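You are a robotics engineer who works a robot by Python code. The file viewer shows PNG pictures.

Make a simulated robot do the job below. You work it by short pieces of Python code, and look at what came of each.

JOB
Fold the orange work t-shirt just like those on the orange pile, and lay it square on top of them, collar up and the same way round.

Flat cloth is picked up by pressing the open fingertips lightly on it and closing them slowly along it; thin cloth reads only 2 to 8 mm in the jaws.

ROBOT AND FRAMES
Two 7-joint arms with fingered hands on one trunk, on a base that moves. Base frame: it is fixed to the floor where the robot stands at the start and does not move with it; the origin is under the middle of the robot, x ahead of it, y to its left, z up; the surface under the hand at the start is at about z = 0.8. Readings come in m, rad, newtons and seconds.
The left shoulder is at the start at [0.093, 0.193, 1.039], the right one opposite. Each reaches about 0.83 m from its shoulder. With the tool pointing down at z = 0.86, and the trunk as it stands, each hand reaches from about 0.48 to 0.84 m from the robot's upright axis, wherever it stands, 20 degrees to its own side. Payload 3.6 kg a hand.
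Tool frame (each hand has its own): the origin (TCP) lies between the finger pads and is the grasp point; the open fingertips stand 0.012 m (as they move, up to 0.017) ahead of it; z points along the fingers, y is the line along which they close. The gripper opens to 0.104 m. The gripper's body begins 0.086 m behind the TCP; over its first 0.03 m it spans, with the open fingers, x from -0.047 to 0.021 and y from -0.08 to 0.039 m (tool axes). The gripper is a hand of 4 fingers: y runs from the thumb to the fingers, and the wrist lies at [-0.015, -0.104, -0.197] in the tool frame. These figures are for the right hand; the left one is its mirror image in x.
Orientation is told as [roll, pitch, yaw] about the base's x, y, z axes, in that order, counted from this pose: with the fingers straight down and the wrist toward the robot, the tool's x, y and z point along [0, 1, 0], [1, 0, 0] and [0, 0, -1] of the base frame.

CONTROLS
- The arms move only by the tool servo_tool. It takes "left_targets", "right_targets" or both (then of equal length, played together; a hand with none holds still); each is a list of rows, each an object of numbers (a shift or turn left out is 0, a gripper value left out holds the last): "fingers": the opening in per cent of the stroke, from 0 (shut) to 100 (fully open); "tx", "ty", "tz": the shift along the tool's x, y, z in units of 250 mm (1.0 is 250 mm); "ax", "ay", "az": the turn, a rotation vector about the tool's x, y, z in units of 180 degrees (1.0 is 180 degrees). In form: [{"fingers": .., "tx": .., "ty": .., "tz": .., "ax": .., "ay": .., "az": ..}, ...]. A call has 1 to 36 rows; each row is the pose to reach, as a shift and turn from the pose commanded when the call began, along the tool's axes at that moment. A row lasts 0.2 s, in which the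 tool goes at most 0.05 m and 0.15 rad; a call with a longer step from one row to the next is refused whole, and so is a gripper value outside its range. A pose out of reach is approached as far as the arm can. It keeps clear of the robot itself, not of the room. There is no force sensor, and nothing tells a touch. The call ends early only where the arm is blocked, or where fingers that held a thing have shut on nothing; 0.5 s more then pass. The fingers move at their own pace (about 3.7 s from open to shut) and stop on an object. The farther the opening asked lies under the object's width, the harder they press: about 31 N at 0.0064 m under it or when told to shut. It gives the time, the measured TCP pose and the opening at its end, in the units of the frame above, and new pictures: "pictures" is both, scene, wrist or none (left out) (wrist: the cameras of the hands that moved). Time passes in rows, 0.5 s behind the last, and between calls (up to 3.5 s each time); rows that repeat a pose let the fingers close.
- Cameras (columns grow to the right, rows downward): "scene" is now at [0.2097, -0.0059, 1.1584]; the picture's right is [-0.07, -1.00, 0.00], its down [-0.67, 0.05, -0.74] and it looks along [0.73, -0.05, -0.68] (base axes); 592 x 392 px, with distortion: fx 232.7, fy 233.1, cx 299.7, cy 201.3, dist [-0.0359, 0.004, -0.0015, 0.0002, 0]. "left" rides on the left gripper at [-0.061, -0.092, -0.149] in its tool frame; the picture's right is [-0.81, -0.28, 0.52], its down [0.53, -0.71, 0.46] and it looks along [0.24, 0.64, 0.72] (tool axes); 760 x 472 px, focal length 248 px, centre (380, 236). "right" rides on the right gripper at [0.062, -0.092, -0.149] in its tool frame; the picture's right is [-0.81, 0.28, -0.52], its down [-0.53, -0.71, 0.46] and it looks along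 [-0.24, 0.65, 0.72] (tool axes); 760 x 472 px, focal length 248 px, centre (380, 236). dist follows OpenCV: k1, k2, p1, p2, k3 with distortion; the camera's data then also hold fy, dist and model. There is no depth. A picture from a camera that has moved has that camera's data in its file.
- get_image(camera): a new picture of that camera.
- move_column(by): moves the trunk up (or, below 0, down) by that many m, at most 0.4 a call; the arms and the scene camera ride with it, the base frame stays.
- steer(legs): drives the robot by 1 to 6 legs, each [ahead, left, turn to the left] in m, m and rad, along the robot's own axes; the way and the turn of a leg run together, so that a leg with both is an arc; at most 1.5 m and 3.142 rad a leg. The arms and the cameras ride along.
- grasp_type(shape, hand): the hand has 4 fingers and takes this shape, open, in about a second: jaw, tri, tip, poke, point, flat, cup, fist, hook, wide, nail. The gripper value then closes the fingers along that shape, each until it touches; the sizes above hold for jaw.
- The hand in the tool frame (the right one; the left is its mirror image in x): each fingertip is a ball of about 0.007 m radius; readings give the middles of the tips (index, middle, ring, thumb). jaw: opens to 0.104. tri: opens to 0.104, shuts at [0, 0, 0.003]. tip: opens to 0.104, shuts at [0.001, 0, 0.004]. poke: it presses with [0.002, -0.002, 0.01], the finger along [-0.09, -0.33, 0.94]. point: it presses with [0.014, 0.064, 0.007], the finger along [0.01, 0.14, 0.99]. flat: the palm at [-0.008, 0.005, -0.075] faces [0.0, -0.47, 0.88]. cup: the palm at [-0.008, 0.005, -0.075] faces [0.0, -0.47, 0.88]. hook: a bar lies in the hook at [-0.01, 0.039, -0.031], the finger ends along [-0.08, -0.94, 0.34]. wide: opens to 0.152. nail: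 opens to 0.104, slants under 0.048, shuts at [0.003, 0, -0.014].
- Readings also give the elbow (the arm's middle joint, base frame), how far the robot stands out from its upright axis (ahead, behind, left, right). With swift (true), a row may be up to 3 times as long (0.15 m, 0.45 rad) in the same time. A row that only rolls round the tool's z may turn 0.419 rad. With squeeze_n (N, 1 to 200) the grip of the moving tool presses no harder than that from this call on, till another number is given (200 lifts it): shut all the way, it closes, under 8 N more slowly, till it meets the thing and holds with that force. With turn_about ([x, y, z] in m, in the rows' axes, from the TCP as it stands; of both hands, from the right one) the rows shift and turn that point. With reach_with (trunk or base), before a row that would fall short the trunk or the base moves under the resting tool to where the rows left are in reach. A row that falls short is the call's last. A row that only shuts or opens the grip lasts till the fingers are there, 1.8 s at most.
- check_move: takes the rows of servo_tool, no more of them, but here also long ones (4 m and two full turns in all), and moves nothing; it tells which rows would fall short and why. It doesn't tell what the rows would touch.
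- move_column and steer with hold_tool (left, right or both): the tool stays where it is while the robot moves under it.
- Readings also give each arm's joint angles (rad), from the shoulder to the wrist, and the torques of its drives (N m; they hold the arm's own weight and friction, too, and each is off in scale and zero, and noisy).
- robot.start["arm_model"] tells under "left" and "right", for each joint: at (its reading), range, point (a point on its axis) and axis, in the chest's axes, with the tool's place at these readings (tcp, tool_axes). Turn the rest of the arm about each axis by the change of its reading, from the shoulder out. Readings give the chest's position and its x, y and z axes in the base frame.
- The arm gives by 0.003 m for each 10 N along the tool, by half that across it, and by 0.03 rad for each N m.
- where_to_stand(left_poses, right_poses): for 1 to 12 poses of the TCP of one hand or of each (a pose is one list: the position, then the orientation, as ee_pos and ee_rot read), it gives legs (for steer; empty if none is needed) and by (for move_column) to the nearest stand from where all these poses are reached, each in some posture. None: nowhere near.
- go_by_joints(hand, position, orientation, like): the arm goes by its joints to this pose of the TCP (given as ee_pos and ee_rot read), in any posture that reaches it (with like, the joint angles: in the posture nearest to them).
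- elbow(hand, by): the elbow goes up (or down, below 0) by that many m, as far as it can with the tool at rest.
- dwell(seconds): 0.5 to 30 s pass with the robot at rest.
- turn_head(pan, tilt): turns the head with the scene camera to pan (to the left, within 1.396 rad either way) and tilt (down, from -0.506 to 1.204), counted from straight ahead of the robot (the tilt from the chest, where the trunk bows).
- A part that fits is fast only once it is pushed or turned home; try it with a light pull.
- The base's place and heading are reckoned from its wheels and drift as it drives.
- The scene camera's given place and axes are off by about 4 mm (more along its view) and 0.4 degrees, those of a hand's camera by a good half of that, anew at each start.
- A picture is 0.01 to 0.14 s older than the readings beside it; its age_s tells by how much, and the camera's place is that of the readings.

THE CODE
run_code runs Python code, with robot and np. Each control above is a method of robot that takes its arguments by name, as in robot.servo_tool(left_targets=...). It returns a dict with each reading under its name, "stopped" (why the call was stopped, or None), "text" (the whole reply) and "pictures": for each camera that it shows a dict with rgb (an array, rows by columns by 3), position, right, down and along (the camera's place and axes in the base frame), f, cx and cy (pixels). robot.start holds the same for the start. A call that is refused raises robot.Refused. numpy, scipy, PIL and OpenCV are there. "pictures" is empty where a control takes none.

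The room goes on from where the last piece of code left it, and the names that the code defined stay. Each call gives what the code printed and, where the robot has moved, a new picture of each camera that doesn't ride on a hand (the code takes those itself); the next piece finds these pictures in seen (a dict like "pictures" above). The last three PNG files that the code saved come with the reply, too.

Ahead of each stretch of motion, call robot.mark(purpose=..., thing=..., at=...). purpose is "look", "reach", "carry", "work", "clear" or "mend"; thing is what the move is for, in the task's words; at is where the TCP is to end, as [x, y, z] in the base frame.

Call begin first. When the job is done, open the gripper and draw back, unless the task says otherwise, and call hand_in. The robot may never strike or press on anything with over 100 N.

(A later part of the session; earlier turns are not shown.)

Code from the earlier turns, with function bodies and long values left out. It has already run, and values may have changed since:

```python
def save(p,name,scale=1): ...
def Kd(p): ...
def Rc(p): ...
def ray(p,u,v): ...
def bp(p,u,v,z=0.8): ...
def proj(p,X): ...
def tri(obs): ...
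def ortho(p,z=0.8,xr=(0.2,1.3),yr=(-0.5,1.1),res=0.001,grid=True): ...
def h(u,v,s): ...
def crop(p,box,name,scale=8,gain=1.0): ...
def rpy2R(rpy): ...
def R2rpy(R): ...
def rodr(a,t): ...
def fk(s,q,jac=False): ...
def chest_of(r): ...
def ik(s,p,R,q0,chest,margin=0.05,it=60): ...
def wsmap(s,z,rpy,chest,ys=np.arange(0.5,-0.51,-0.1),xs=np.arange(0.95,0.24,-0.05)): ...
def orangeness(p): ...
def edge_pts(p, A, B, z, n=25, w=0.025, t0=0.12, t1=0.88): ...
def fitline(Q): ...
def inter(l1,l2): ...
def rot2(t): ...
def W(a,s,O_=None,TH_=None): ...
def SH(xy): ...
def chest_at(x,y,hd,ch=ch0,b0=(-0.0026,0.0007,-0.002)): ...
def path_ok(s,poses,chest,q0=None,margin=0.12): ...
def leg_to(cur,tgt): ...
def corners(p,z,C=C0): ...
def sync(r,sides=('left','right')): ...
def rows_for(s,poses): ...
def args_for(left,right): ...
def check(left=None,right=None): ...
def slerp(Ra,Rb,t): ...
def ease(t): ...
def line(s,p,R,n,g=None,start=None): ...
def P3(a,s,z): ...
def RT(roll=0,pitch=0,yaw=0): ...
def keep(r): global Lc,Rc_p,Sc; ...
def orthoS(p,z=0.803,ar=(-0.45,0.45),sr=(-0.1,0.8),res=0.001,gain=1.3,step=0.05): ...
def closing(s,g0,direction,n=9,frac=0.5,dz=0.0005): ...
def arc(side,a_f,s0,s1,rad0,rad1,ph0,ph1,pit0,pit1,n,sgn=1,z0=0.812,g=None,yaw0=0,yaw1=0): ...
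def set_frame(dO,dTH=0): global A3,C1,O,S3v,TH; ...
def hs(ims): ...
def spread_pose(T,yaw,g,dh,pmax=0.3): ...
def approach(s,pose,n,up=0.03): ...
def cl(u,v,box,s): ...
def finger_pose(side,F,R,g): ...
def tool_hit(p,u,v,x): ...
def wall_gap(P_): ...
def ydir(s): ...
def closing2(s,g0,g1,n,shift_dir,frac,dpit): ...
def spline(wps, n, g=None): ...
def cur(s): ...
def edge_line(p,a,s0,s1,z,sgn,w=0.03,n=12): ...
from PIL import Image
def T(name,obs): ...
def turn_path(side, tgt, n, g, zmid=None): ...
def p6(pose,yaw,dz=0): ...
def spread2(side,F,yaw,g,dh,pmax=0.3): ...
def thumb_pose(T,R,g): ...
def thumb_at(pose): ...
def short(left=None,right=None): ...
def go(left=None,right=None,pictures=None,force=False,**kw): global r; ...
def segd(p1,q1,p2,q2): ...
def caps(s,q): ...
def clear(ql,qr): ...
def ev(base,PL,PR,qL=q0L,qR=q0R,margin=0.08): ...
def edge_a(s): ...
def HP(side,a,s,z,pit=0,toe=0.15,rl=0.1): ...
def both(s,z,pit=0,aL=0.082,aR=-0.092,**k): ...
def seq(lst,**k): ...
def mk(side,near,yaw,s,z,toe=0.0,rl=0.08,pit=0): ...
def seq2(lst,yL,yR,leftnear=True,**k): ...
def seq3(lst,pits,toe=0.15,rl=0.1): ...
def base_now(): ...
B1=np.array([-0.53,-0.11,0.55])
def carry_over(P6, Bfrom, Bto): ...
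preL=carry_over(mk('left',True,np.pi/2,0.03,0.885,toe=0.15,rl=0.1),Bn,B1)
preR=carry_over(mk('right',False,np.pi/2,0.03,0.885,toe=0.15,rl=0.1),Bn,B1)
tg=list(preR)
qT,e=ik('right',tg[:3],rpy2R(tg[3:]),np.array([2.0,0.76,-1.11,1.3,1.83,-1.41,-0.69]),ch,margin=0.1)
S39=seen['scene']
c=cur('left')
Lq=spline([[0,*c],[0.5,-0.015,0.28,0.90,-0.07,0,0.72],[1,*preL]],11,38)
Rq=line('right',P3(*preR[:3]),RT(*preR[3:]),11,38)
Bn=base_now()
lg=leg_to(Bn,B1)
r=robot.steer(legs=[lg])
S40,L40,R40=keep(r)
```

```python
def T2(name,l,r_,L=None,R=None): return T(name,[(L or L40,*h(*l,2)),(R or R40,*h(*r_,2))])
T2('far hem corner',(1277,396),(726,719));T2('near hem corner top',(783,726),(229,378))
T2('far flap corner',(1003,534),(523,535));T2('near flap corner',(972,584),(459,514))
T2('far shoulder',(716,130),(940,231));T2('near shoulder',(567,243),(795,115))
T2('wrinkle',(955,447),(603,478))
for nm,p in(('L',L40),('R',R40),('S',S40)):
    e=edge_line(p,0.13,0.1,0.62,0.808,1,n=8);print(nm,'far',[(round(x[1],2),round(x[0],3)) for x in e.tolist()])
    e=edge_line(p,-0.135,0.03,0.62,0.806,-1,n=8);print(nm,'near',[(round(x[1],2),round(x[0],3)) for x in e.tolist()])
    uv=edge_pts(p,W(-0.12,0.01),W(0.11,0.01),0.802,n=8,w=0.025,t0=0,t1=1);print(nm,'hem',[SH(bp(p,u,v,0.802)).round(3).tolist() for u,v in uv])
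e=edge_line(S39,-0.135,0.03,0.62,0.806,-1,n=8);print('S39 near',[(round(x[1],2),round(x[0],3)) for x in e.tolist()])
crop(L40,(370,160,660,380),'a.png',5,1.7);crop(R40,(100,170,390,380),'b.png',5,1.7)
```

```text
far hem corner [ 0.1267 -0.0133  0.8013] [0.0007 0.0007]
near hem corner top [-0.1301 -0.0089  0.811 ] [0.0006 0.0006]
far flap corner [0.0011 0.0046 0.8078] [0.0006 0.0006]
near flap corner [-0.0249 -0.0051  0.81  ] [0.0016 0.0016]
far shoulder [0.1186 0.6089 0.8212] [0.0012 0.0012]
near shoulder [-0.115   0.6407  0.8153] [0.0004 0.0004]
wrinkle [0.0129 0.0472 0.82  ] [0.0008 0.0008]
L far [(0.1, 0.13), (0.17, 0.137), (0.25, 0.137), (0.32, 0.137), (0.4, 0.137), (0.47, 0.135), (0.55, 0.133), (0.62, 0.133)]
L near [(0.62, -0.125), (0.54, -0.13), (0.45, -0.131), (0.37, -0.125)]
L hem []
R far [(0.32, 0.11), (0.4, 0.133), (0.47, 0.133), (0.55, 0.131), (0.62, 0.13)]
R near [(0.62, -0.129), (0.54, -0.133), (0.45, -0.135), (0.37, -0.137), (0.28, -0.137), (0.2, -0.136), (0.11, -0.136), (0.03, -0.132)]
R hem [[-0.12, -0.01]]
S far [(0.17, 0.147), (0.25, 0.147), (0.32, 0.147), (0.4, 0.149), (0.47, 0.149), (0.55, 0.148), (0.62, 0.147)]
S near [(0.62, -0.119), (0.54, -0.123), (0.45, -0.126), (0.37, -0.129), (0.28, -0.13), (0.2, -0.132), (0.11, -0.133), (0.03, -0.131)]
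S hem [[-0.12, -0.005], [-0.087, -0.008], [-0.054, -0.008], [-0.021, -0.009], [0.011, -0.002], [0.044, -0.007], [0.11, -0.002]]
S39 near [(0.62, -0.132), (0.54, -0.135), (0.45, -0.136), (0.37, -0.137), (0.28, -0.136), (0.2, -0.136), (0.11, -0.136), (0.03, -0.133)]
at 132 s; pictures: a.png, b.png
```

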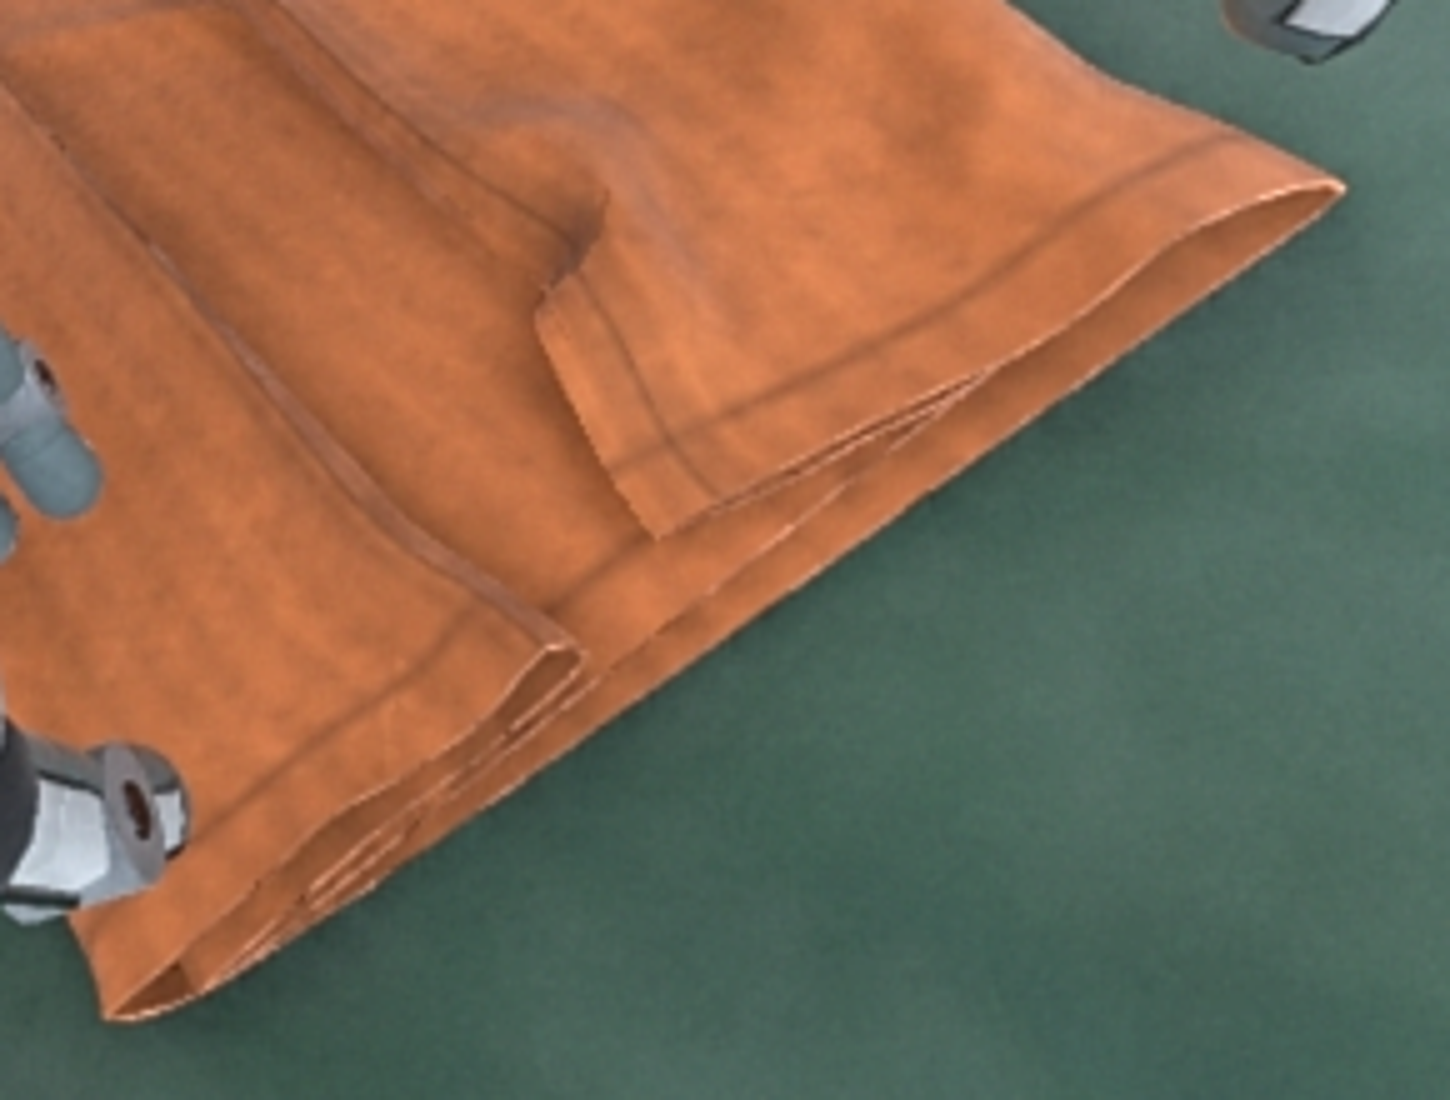

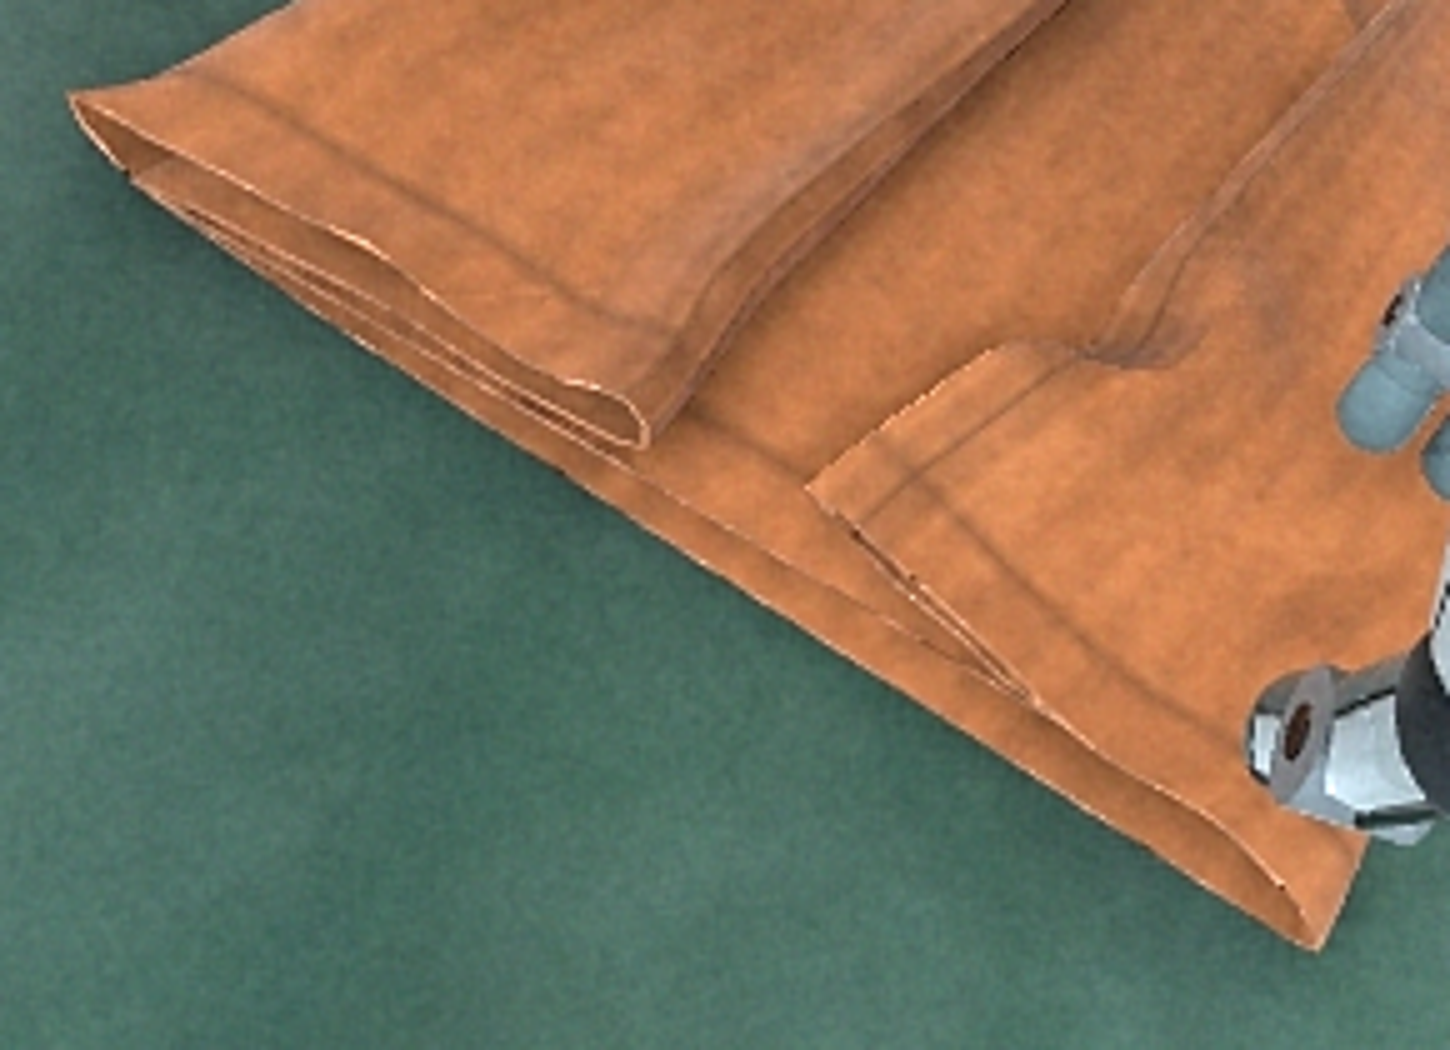

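```python
set_frame(-0.016*S3v[:2],-0.004)
bL=(370,160,660,380);bR=(100,170,390,380)
print('L bottom edge',[SH(bp(L40,*cl(u,v,bL,5),0.801)).round(4).tolist() for u,v in[(1340,190),(1150,345),(930,492),(700,650),(500,800),(370,888),(220,982)]])
print('R bottom edge',[SH(bp(R40,*cl(u,v,bR,5),0.801)).round(4).tolist() for u,v in[(1318,948),(1130,828),(900,683),(700,563),(500,437),(300,302),(150,196)]])
def grip_pose(side,F,yaw,roll,g,dh,pmax=0.2):
    # F: point between index and middle fingertip (ball centres); the thumb's ball stands dh lower
    sep=max(g,5)*0.00104+0.0145
    pit=-min(pmax,np.arcsin(np.clip((dh+0.001)/sep,-0.9,0.9)))
    R=RT(roll,pit,yaw)
    return (np.array(F)-R@np.array([0,sep/2,0.004]),R,g)
yL=np.pi/2-0.15;yR=np.pi/2+0.15
def F_from_thumb(a,s,yaw,g,z):
    sep=g*0.00104+0.0145;return P3(a+sep*np.cos(yaw),s+sep*np.sin(yaw),z)
print(base_now(),np.round(cur('left'),3),np.round(cur('right'),3))
```

```text
L bottom edge [[0.1266, 0.0029], [0.0849, 0.0002], [0.041, 0.0012], [-0.0069, 0.0018], [-0.0511, 0.0006], [-0.0792, 0.0011], [-0.1115, 0.0027]]
R bottom edge [[0.1273, 0.0043], [0.0851, 0.004], [0.0356, 0.0034], [-0.0052, 0.002], [-0.0452, 0.0016], [-0.0853, 0.0023], [-0.1154, 0.0035]]
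[-0.5325 -0.0947  0.525 ] [-0.088  0.031  0.885 -0.105 -0.002  1.4  ] [0.087 0.028 0.885 0.101 0.005 1.701]
at 132 s; pictures: none, as the robot has not moved
```

```python
FLh=F_from_thumb(-0.098,0.001,yL,40,0.8083);FRh=F_from_thumb(0.088,0.001,yR,40,0.8083)
pl=grip_pose('left',FLh,yL,-0.1,40,0.003);pr=grip_pose('right',FRh,yR,0.1,40,0.003)
robot.mark(purpose='reach',thing='hem of the orange t-shirt',at=pl[0].tolist())
go(approach('left',pl,4,0.028),approach('right',pr,4,0.028),'both');S41,L41,R41=keep(r)
print(r['left_fingertips'],r['right_fingertips'])
```

```text
left pos [-0.0944  0.0279  0.8143] err [-0.0005 -0.0005  0.004 ] rot [-0.105, -0.071, 0.833] w 0.0418 q [2.255, -0.216, -1.737, 1.648, 1.241, -2.014, 2.726] tq [9.57, 0.11, 4.57, -0.26, 0.21, -0.07, 0.1]
right pos [0.0845 0.0285 0.8142] err [ 0.0002 -0.0002  0.0039] rot [0.094, -0.075, 1.133] w 0.0411 q [1.784, 0.834, -1.005, 1.325, 1.82, -1.295, -0.812] tq [13.12, 3.26, 3.64, 2.25, 0.0, -0.06, 0.0]
[[-0.0066, 0.0283, 0.004], [0.0106, 0.0282, 0.004], [0.0276, 0.0282, 0.0003], [0.0004, -0.0274, 0.0024]] [[0.0057, 0.0269, 0.0034], [-0.0112, 0.0283, 0.0034], [-0.0269, 0.0295, 0.0008], [-0.0002, -0.0289, 0.0029]]
at 134 s; pictures: scene, scene.png, left.png, right.png
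```

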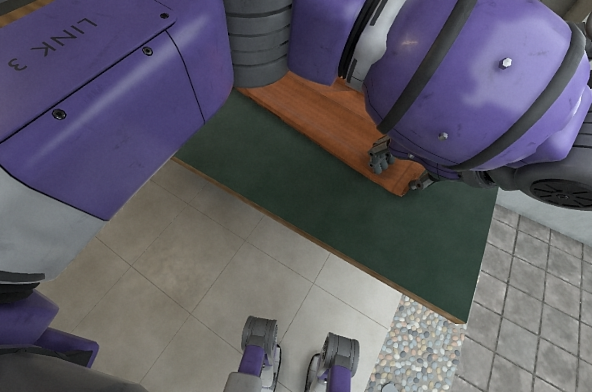

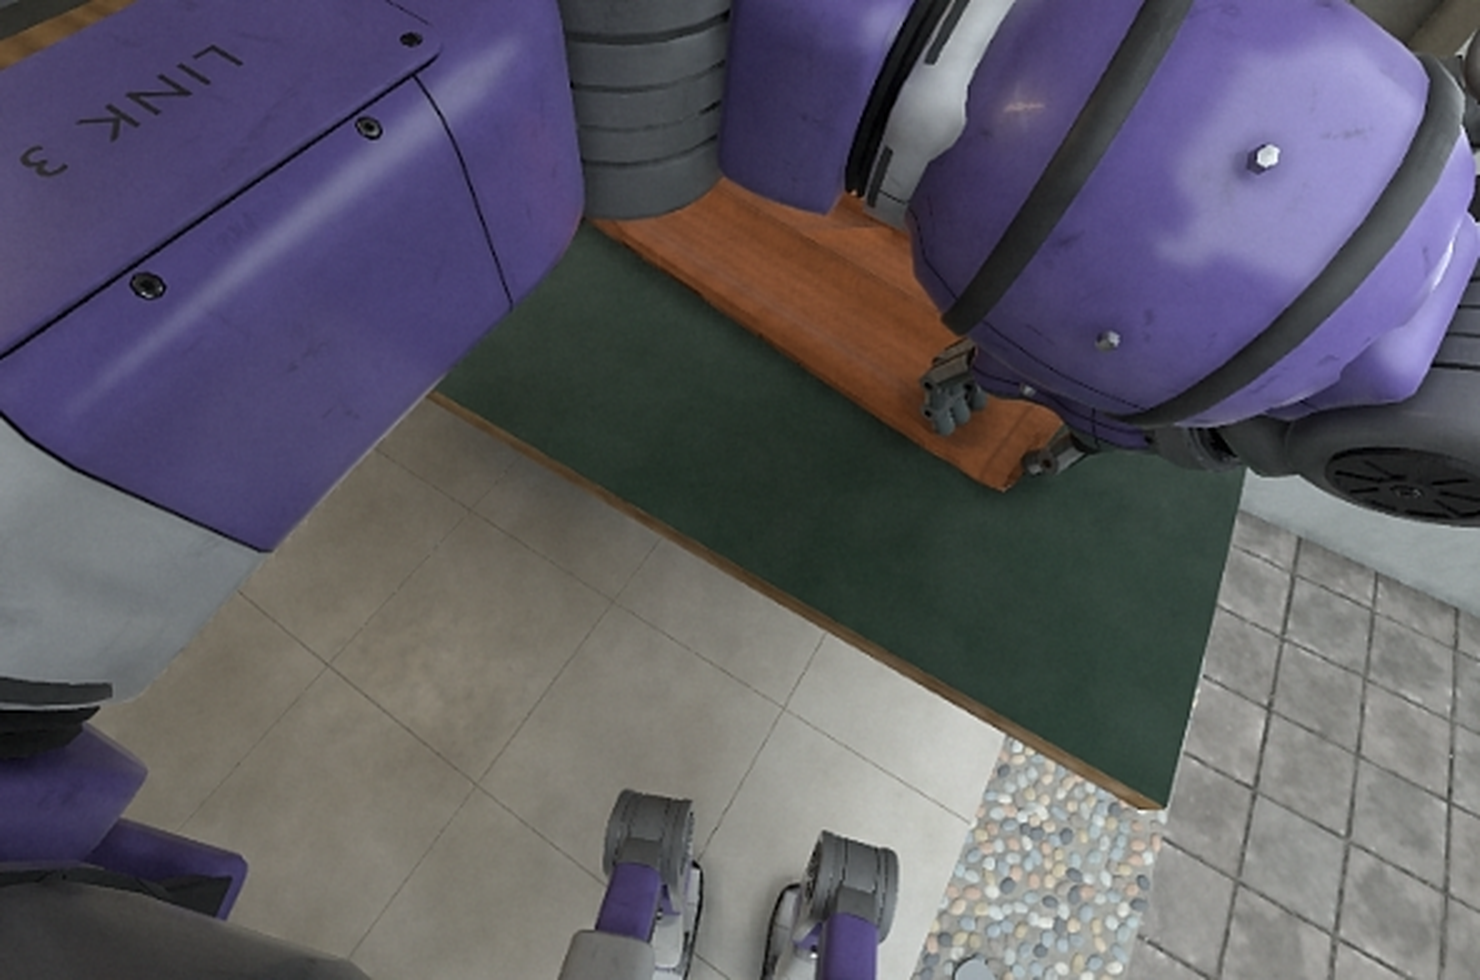

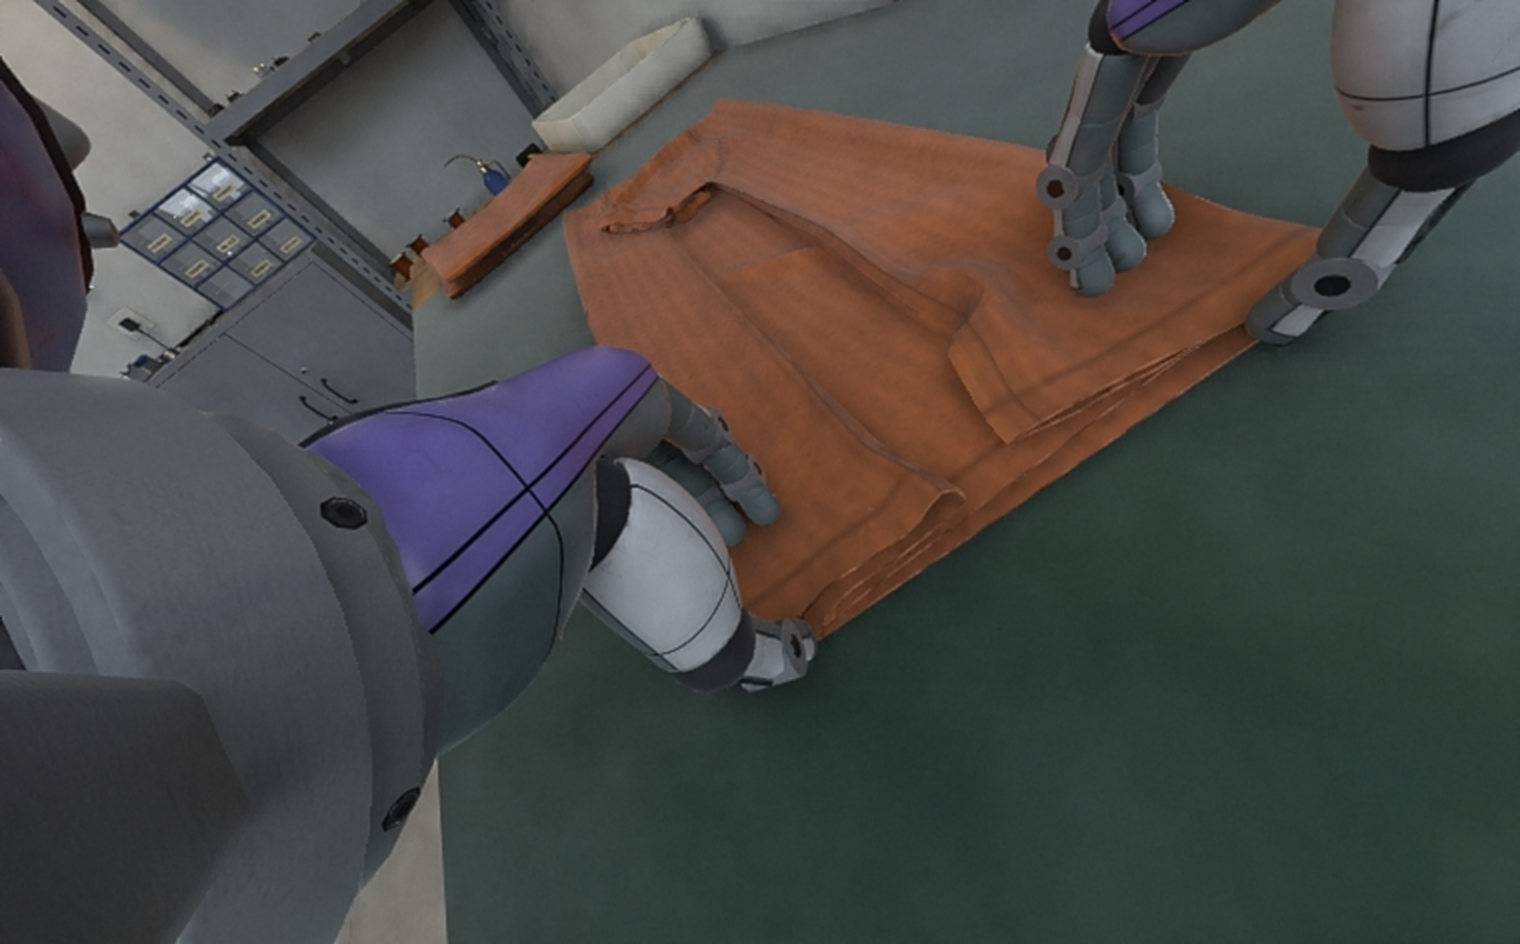

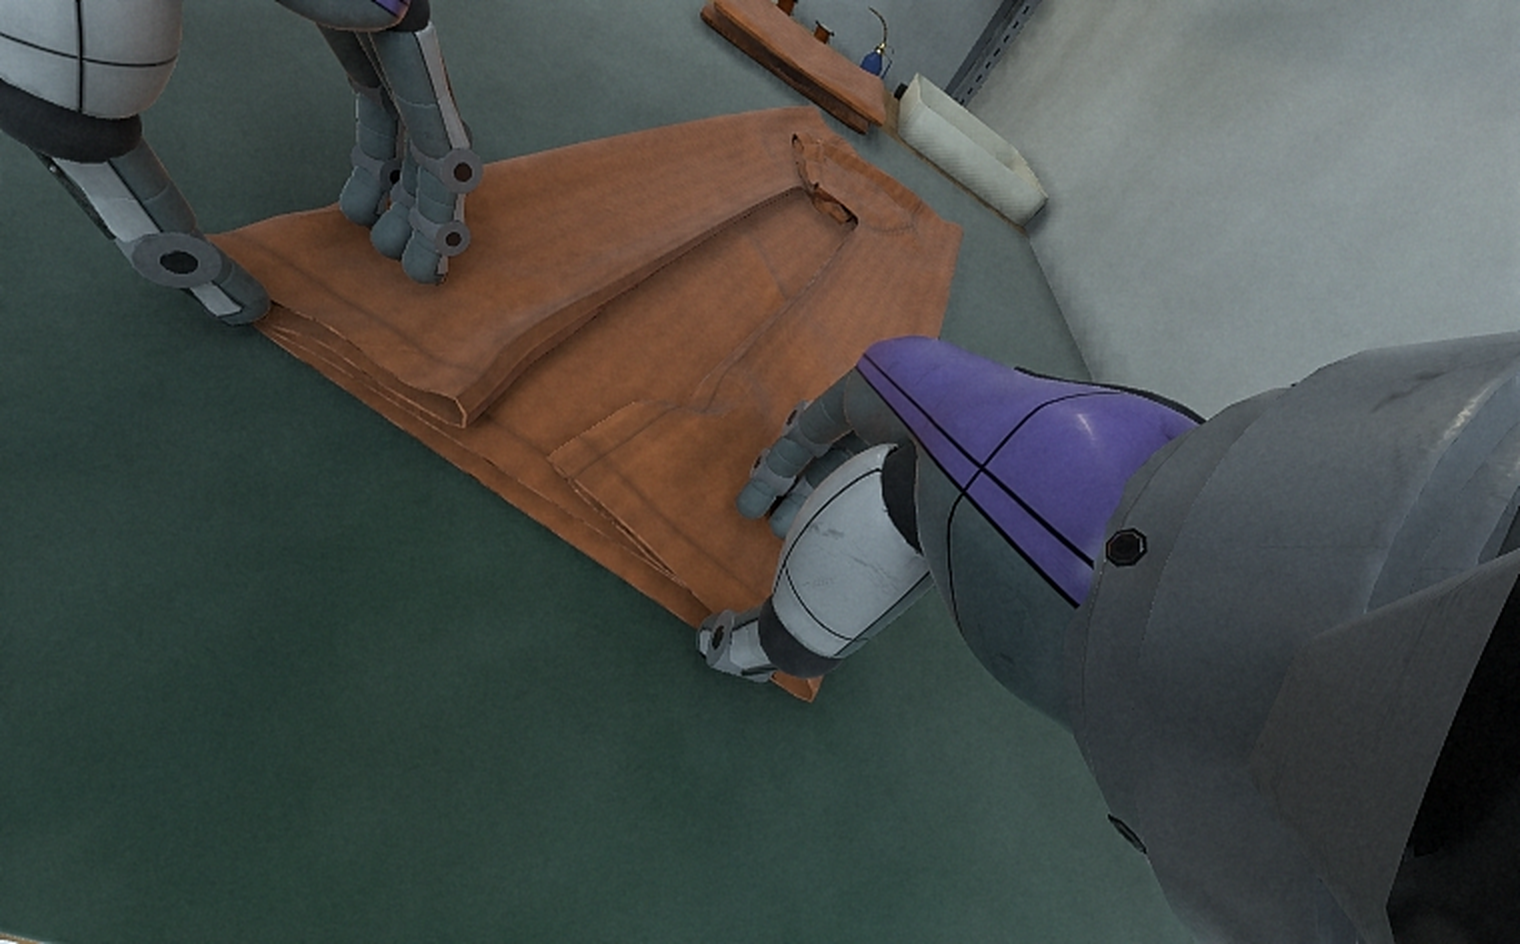

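```python
gs=[36,32,28,24,20,16,12,8,4,0,0]
Lq=[grip_pose('left',FLh,yL,-0.1,g,0.0025,0.15) for g in gs];Rq=[grip_pose('right',FRh,yR,0.1,g,0.0025,0.15) for g in gs]
print(short(Lq,Rq))
go(Lq,Rq,'both');S42,L42,R42=keep(r)
print(r['left_fingertips'],r['right_fingertips'])
```

```text
[]
left pos [-0.0918  0.0449  0.8132] err [-0.001  -0.0011  0.0024] rot [-0.103, -0.154, 0.831] w 0.0044 q [2.279, -0.223, -1.798, 1.644, 1.229, -2.023, 2.721] tq [11.15, 0.61, 5.02, -0.87, 0.01, -0.38, -0.03]
right pos [0.0812 0.0458 0.8139] err [-0.0006 -0.0002  0.0031] rot [0.096, -0.15, 1.136] w 0.0052 q [1.747, 0.812, -0.974, 1.312, 1.854, -1.25, -0.843] tq [14.49, 3.34, 4.49, 1.86, 0.12, 0.19, -0.08]
[[-0.0072, 0.0102, 0.0036], [0.0111, 0.0086, 0.0031], [0.0276, 0.0051, 0.0003], [-0.0009, -0.0033, -0.0001]] [[0.0053, 0.0113, 0.0036], [-0.0104, 0.0078, 0.003], [-0.0273, 0.0041, 0.0001], [0.0022, -0.004, -0.0005]]
at 136 s; pictures: scene, scene.png, left.png, right.png
```

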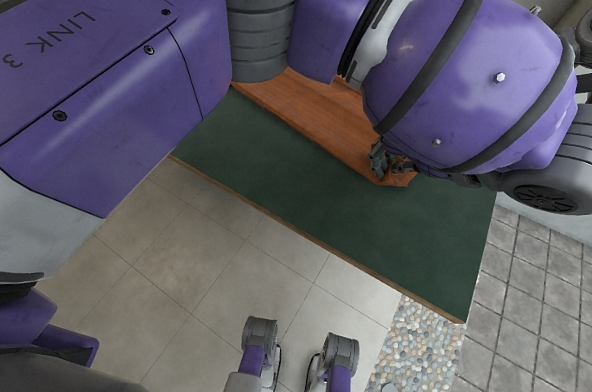

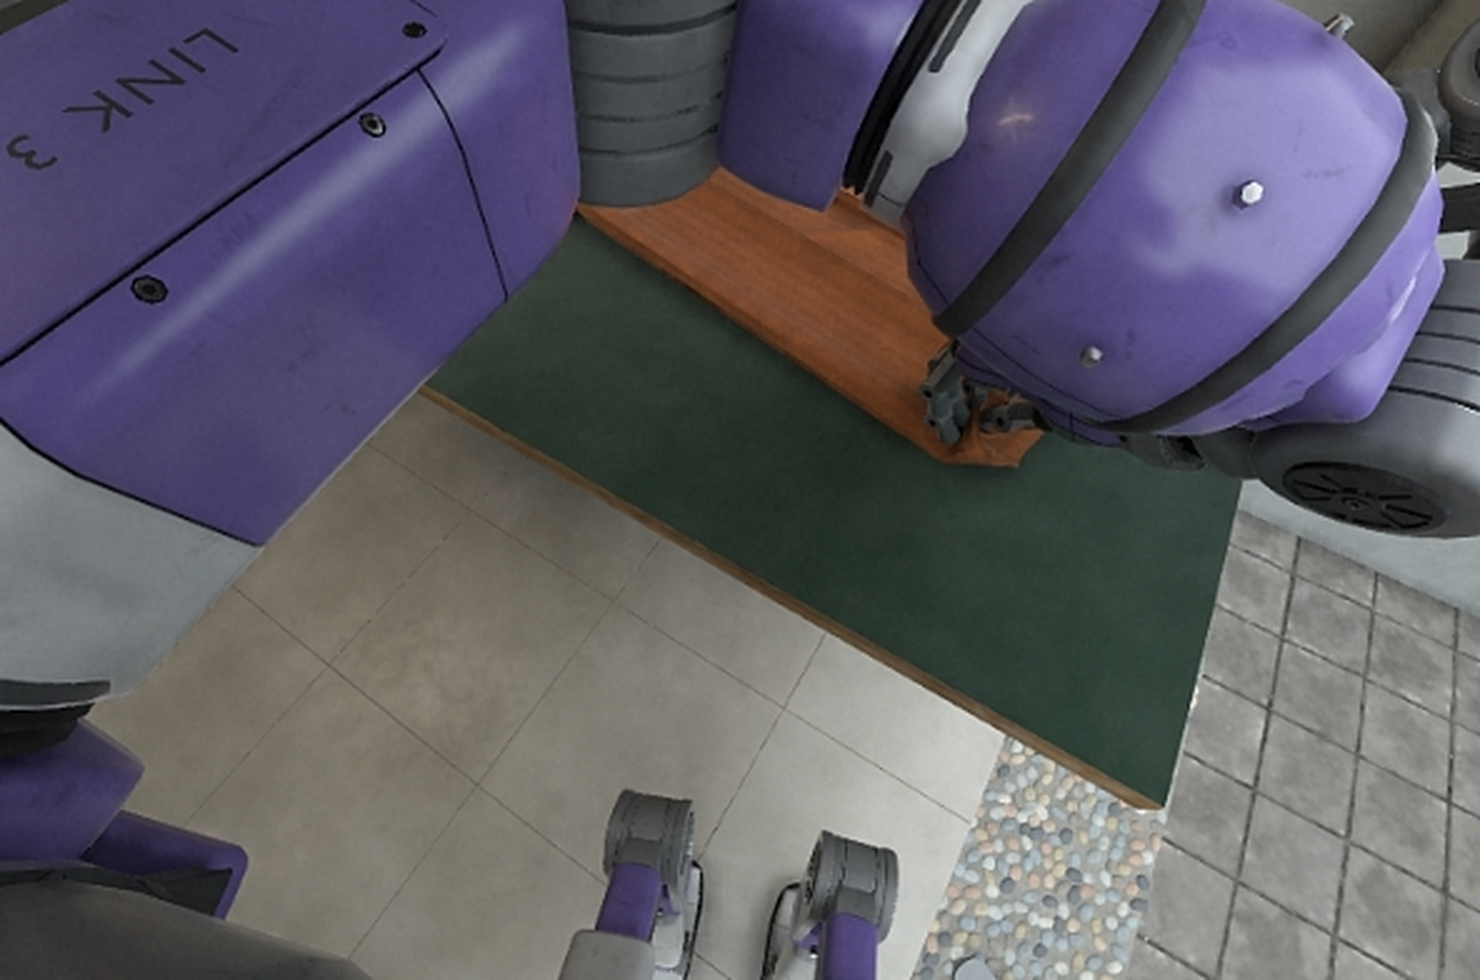

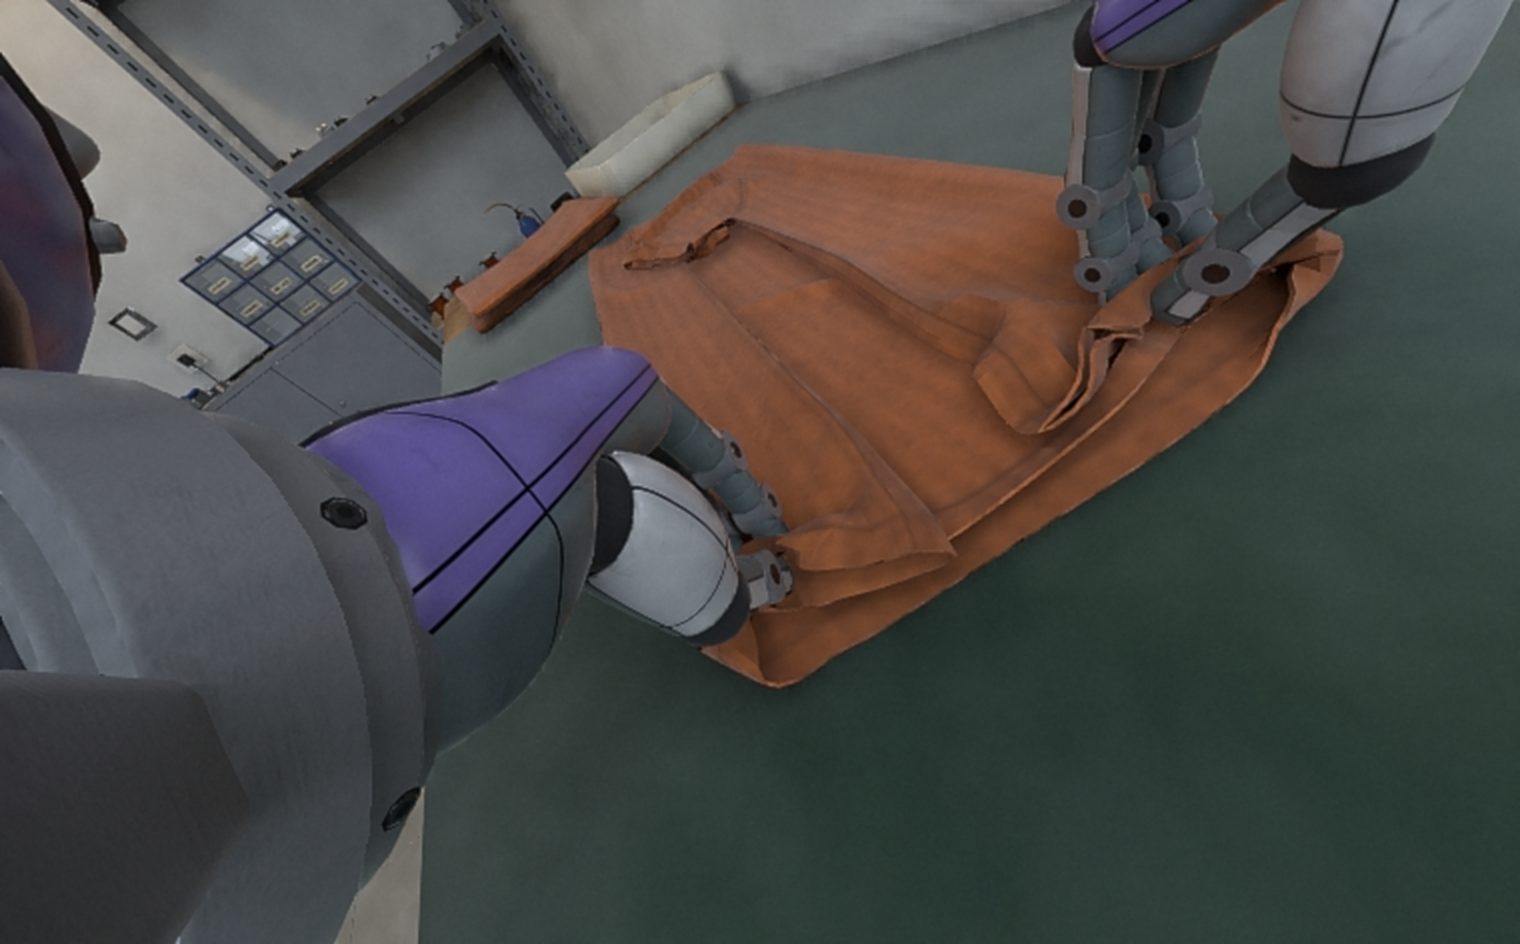

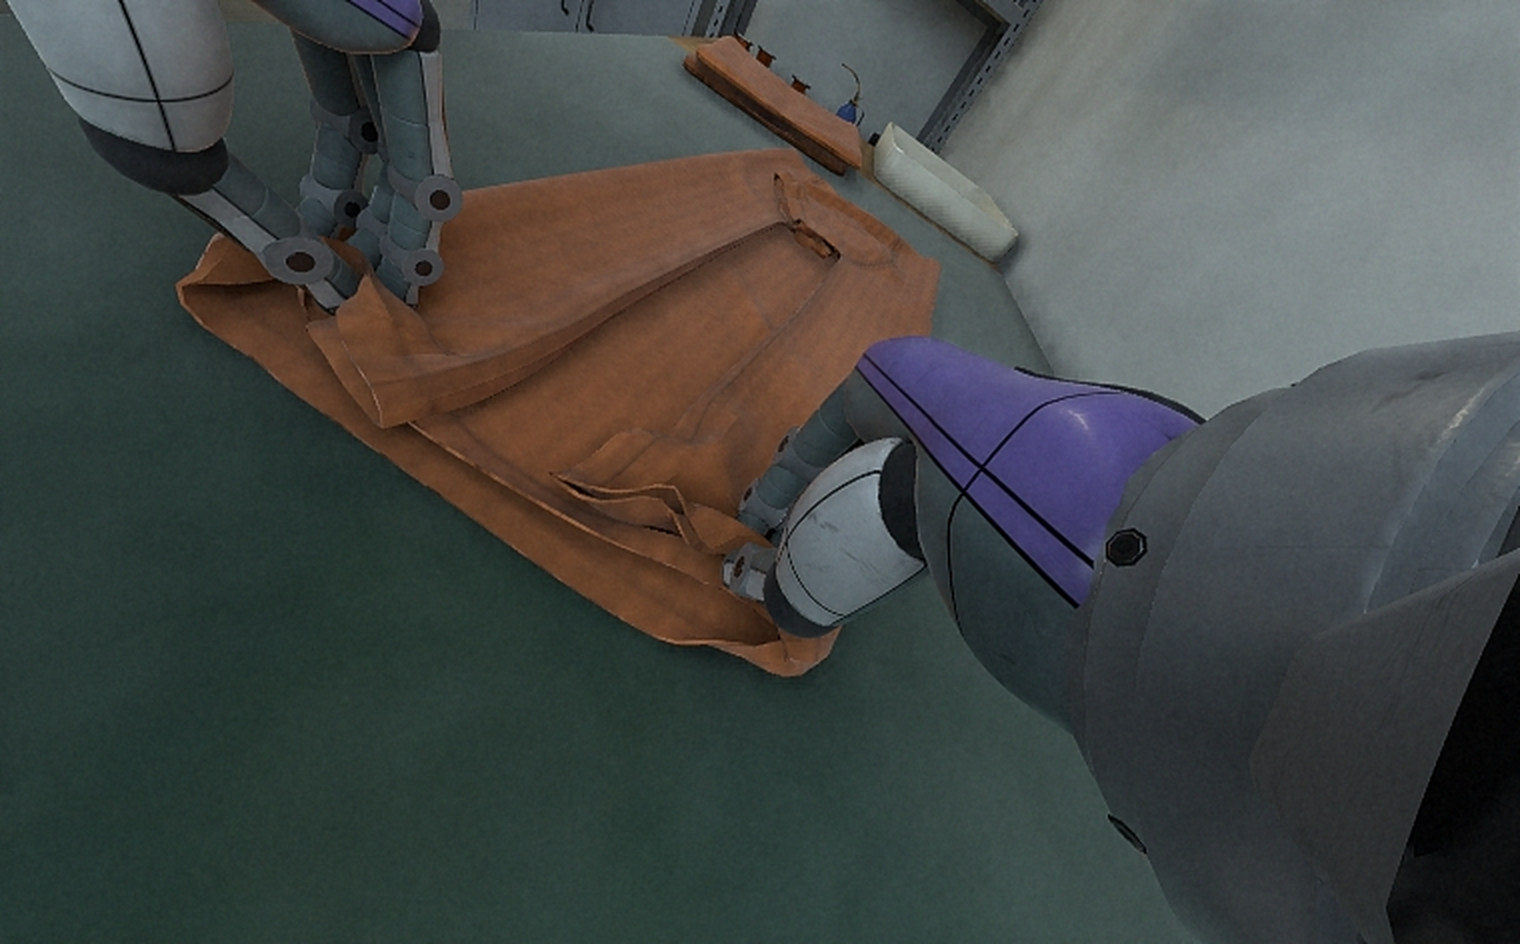

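```python
def grip2(side,F,yaw,roll,g,pit):
    sep=max(g,5)*0.00104+0.0145;R=RT(roll,pit,yaw)
    return (np.array(F)-R@np.array([0,sep/2,0.004]),R,g)
prof=[(0,0.003,-0.02),(0,0.004,0.10),(9,0.004,0.16),(14,0.003,0.18),(19,0.002,0.18),(24,0.001,0.17),(29,0.001,0.16),(34,0.001,0.15),(36,0.001,0.14)]
Lq=[grip2('left',FLh+[0,0,dz],yL,-0.1,g,p) for g,dz,p in prof];Rq=[grip2('right',FRh+[0,0,dz],yR,0.1,g,p) for g,dz,p in prof]
robot.mark(purpose='mend',thing='hem of the orange t-shirt',at=Lq[-1][0].tolist())
go(Lq,Rq,'both');S43,L43,R43=keep(r)
crop(L43,(440,70,700,280),'a.png',5,1.6);crop(R43,(50,70,310,280),'b.png',5,1.6)
```

```text
left pos [-0.0942  0.0305  0.8187] err [-0.001  -0.0007  0.0018] rot [-0.1, 0.141, 0.831] w 0.0411 q [2.26, -0.082, -1.667, 1.71, 1.312, -1.876, 2.683] tq [13.03, 0.4, 5.66, -1.06, -0.19, -0.63, 0.09]
right pos [0.0841 0.0303 0.8191] err [-0.0004 -0.0013  0.0022] rot [0.091, 0.14, 1.129] w 0.0418 q [1.897, 0.75, -1.093, 1.295, 1.672, -1.429, -0.675] tq [14.98, 1.41, 4.87, 2.32, 0.41, 0.34, -0.01]
at 139 s; pictures: scene, right.png, a.png, b.png
```

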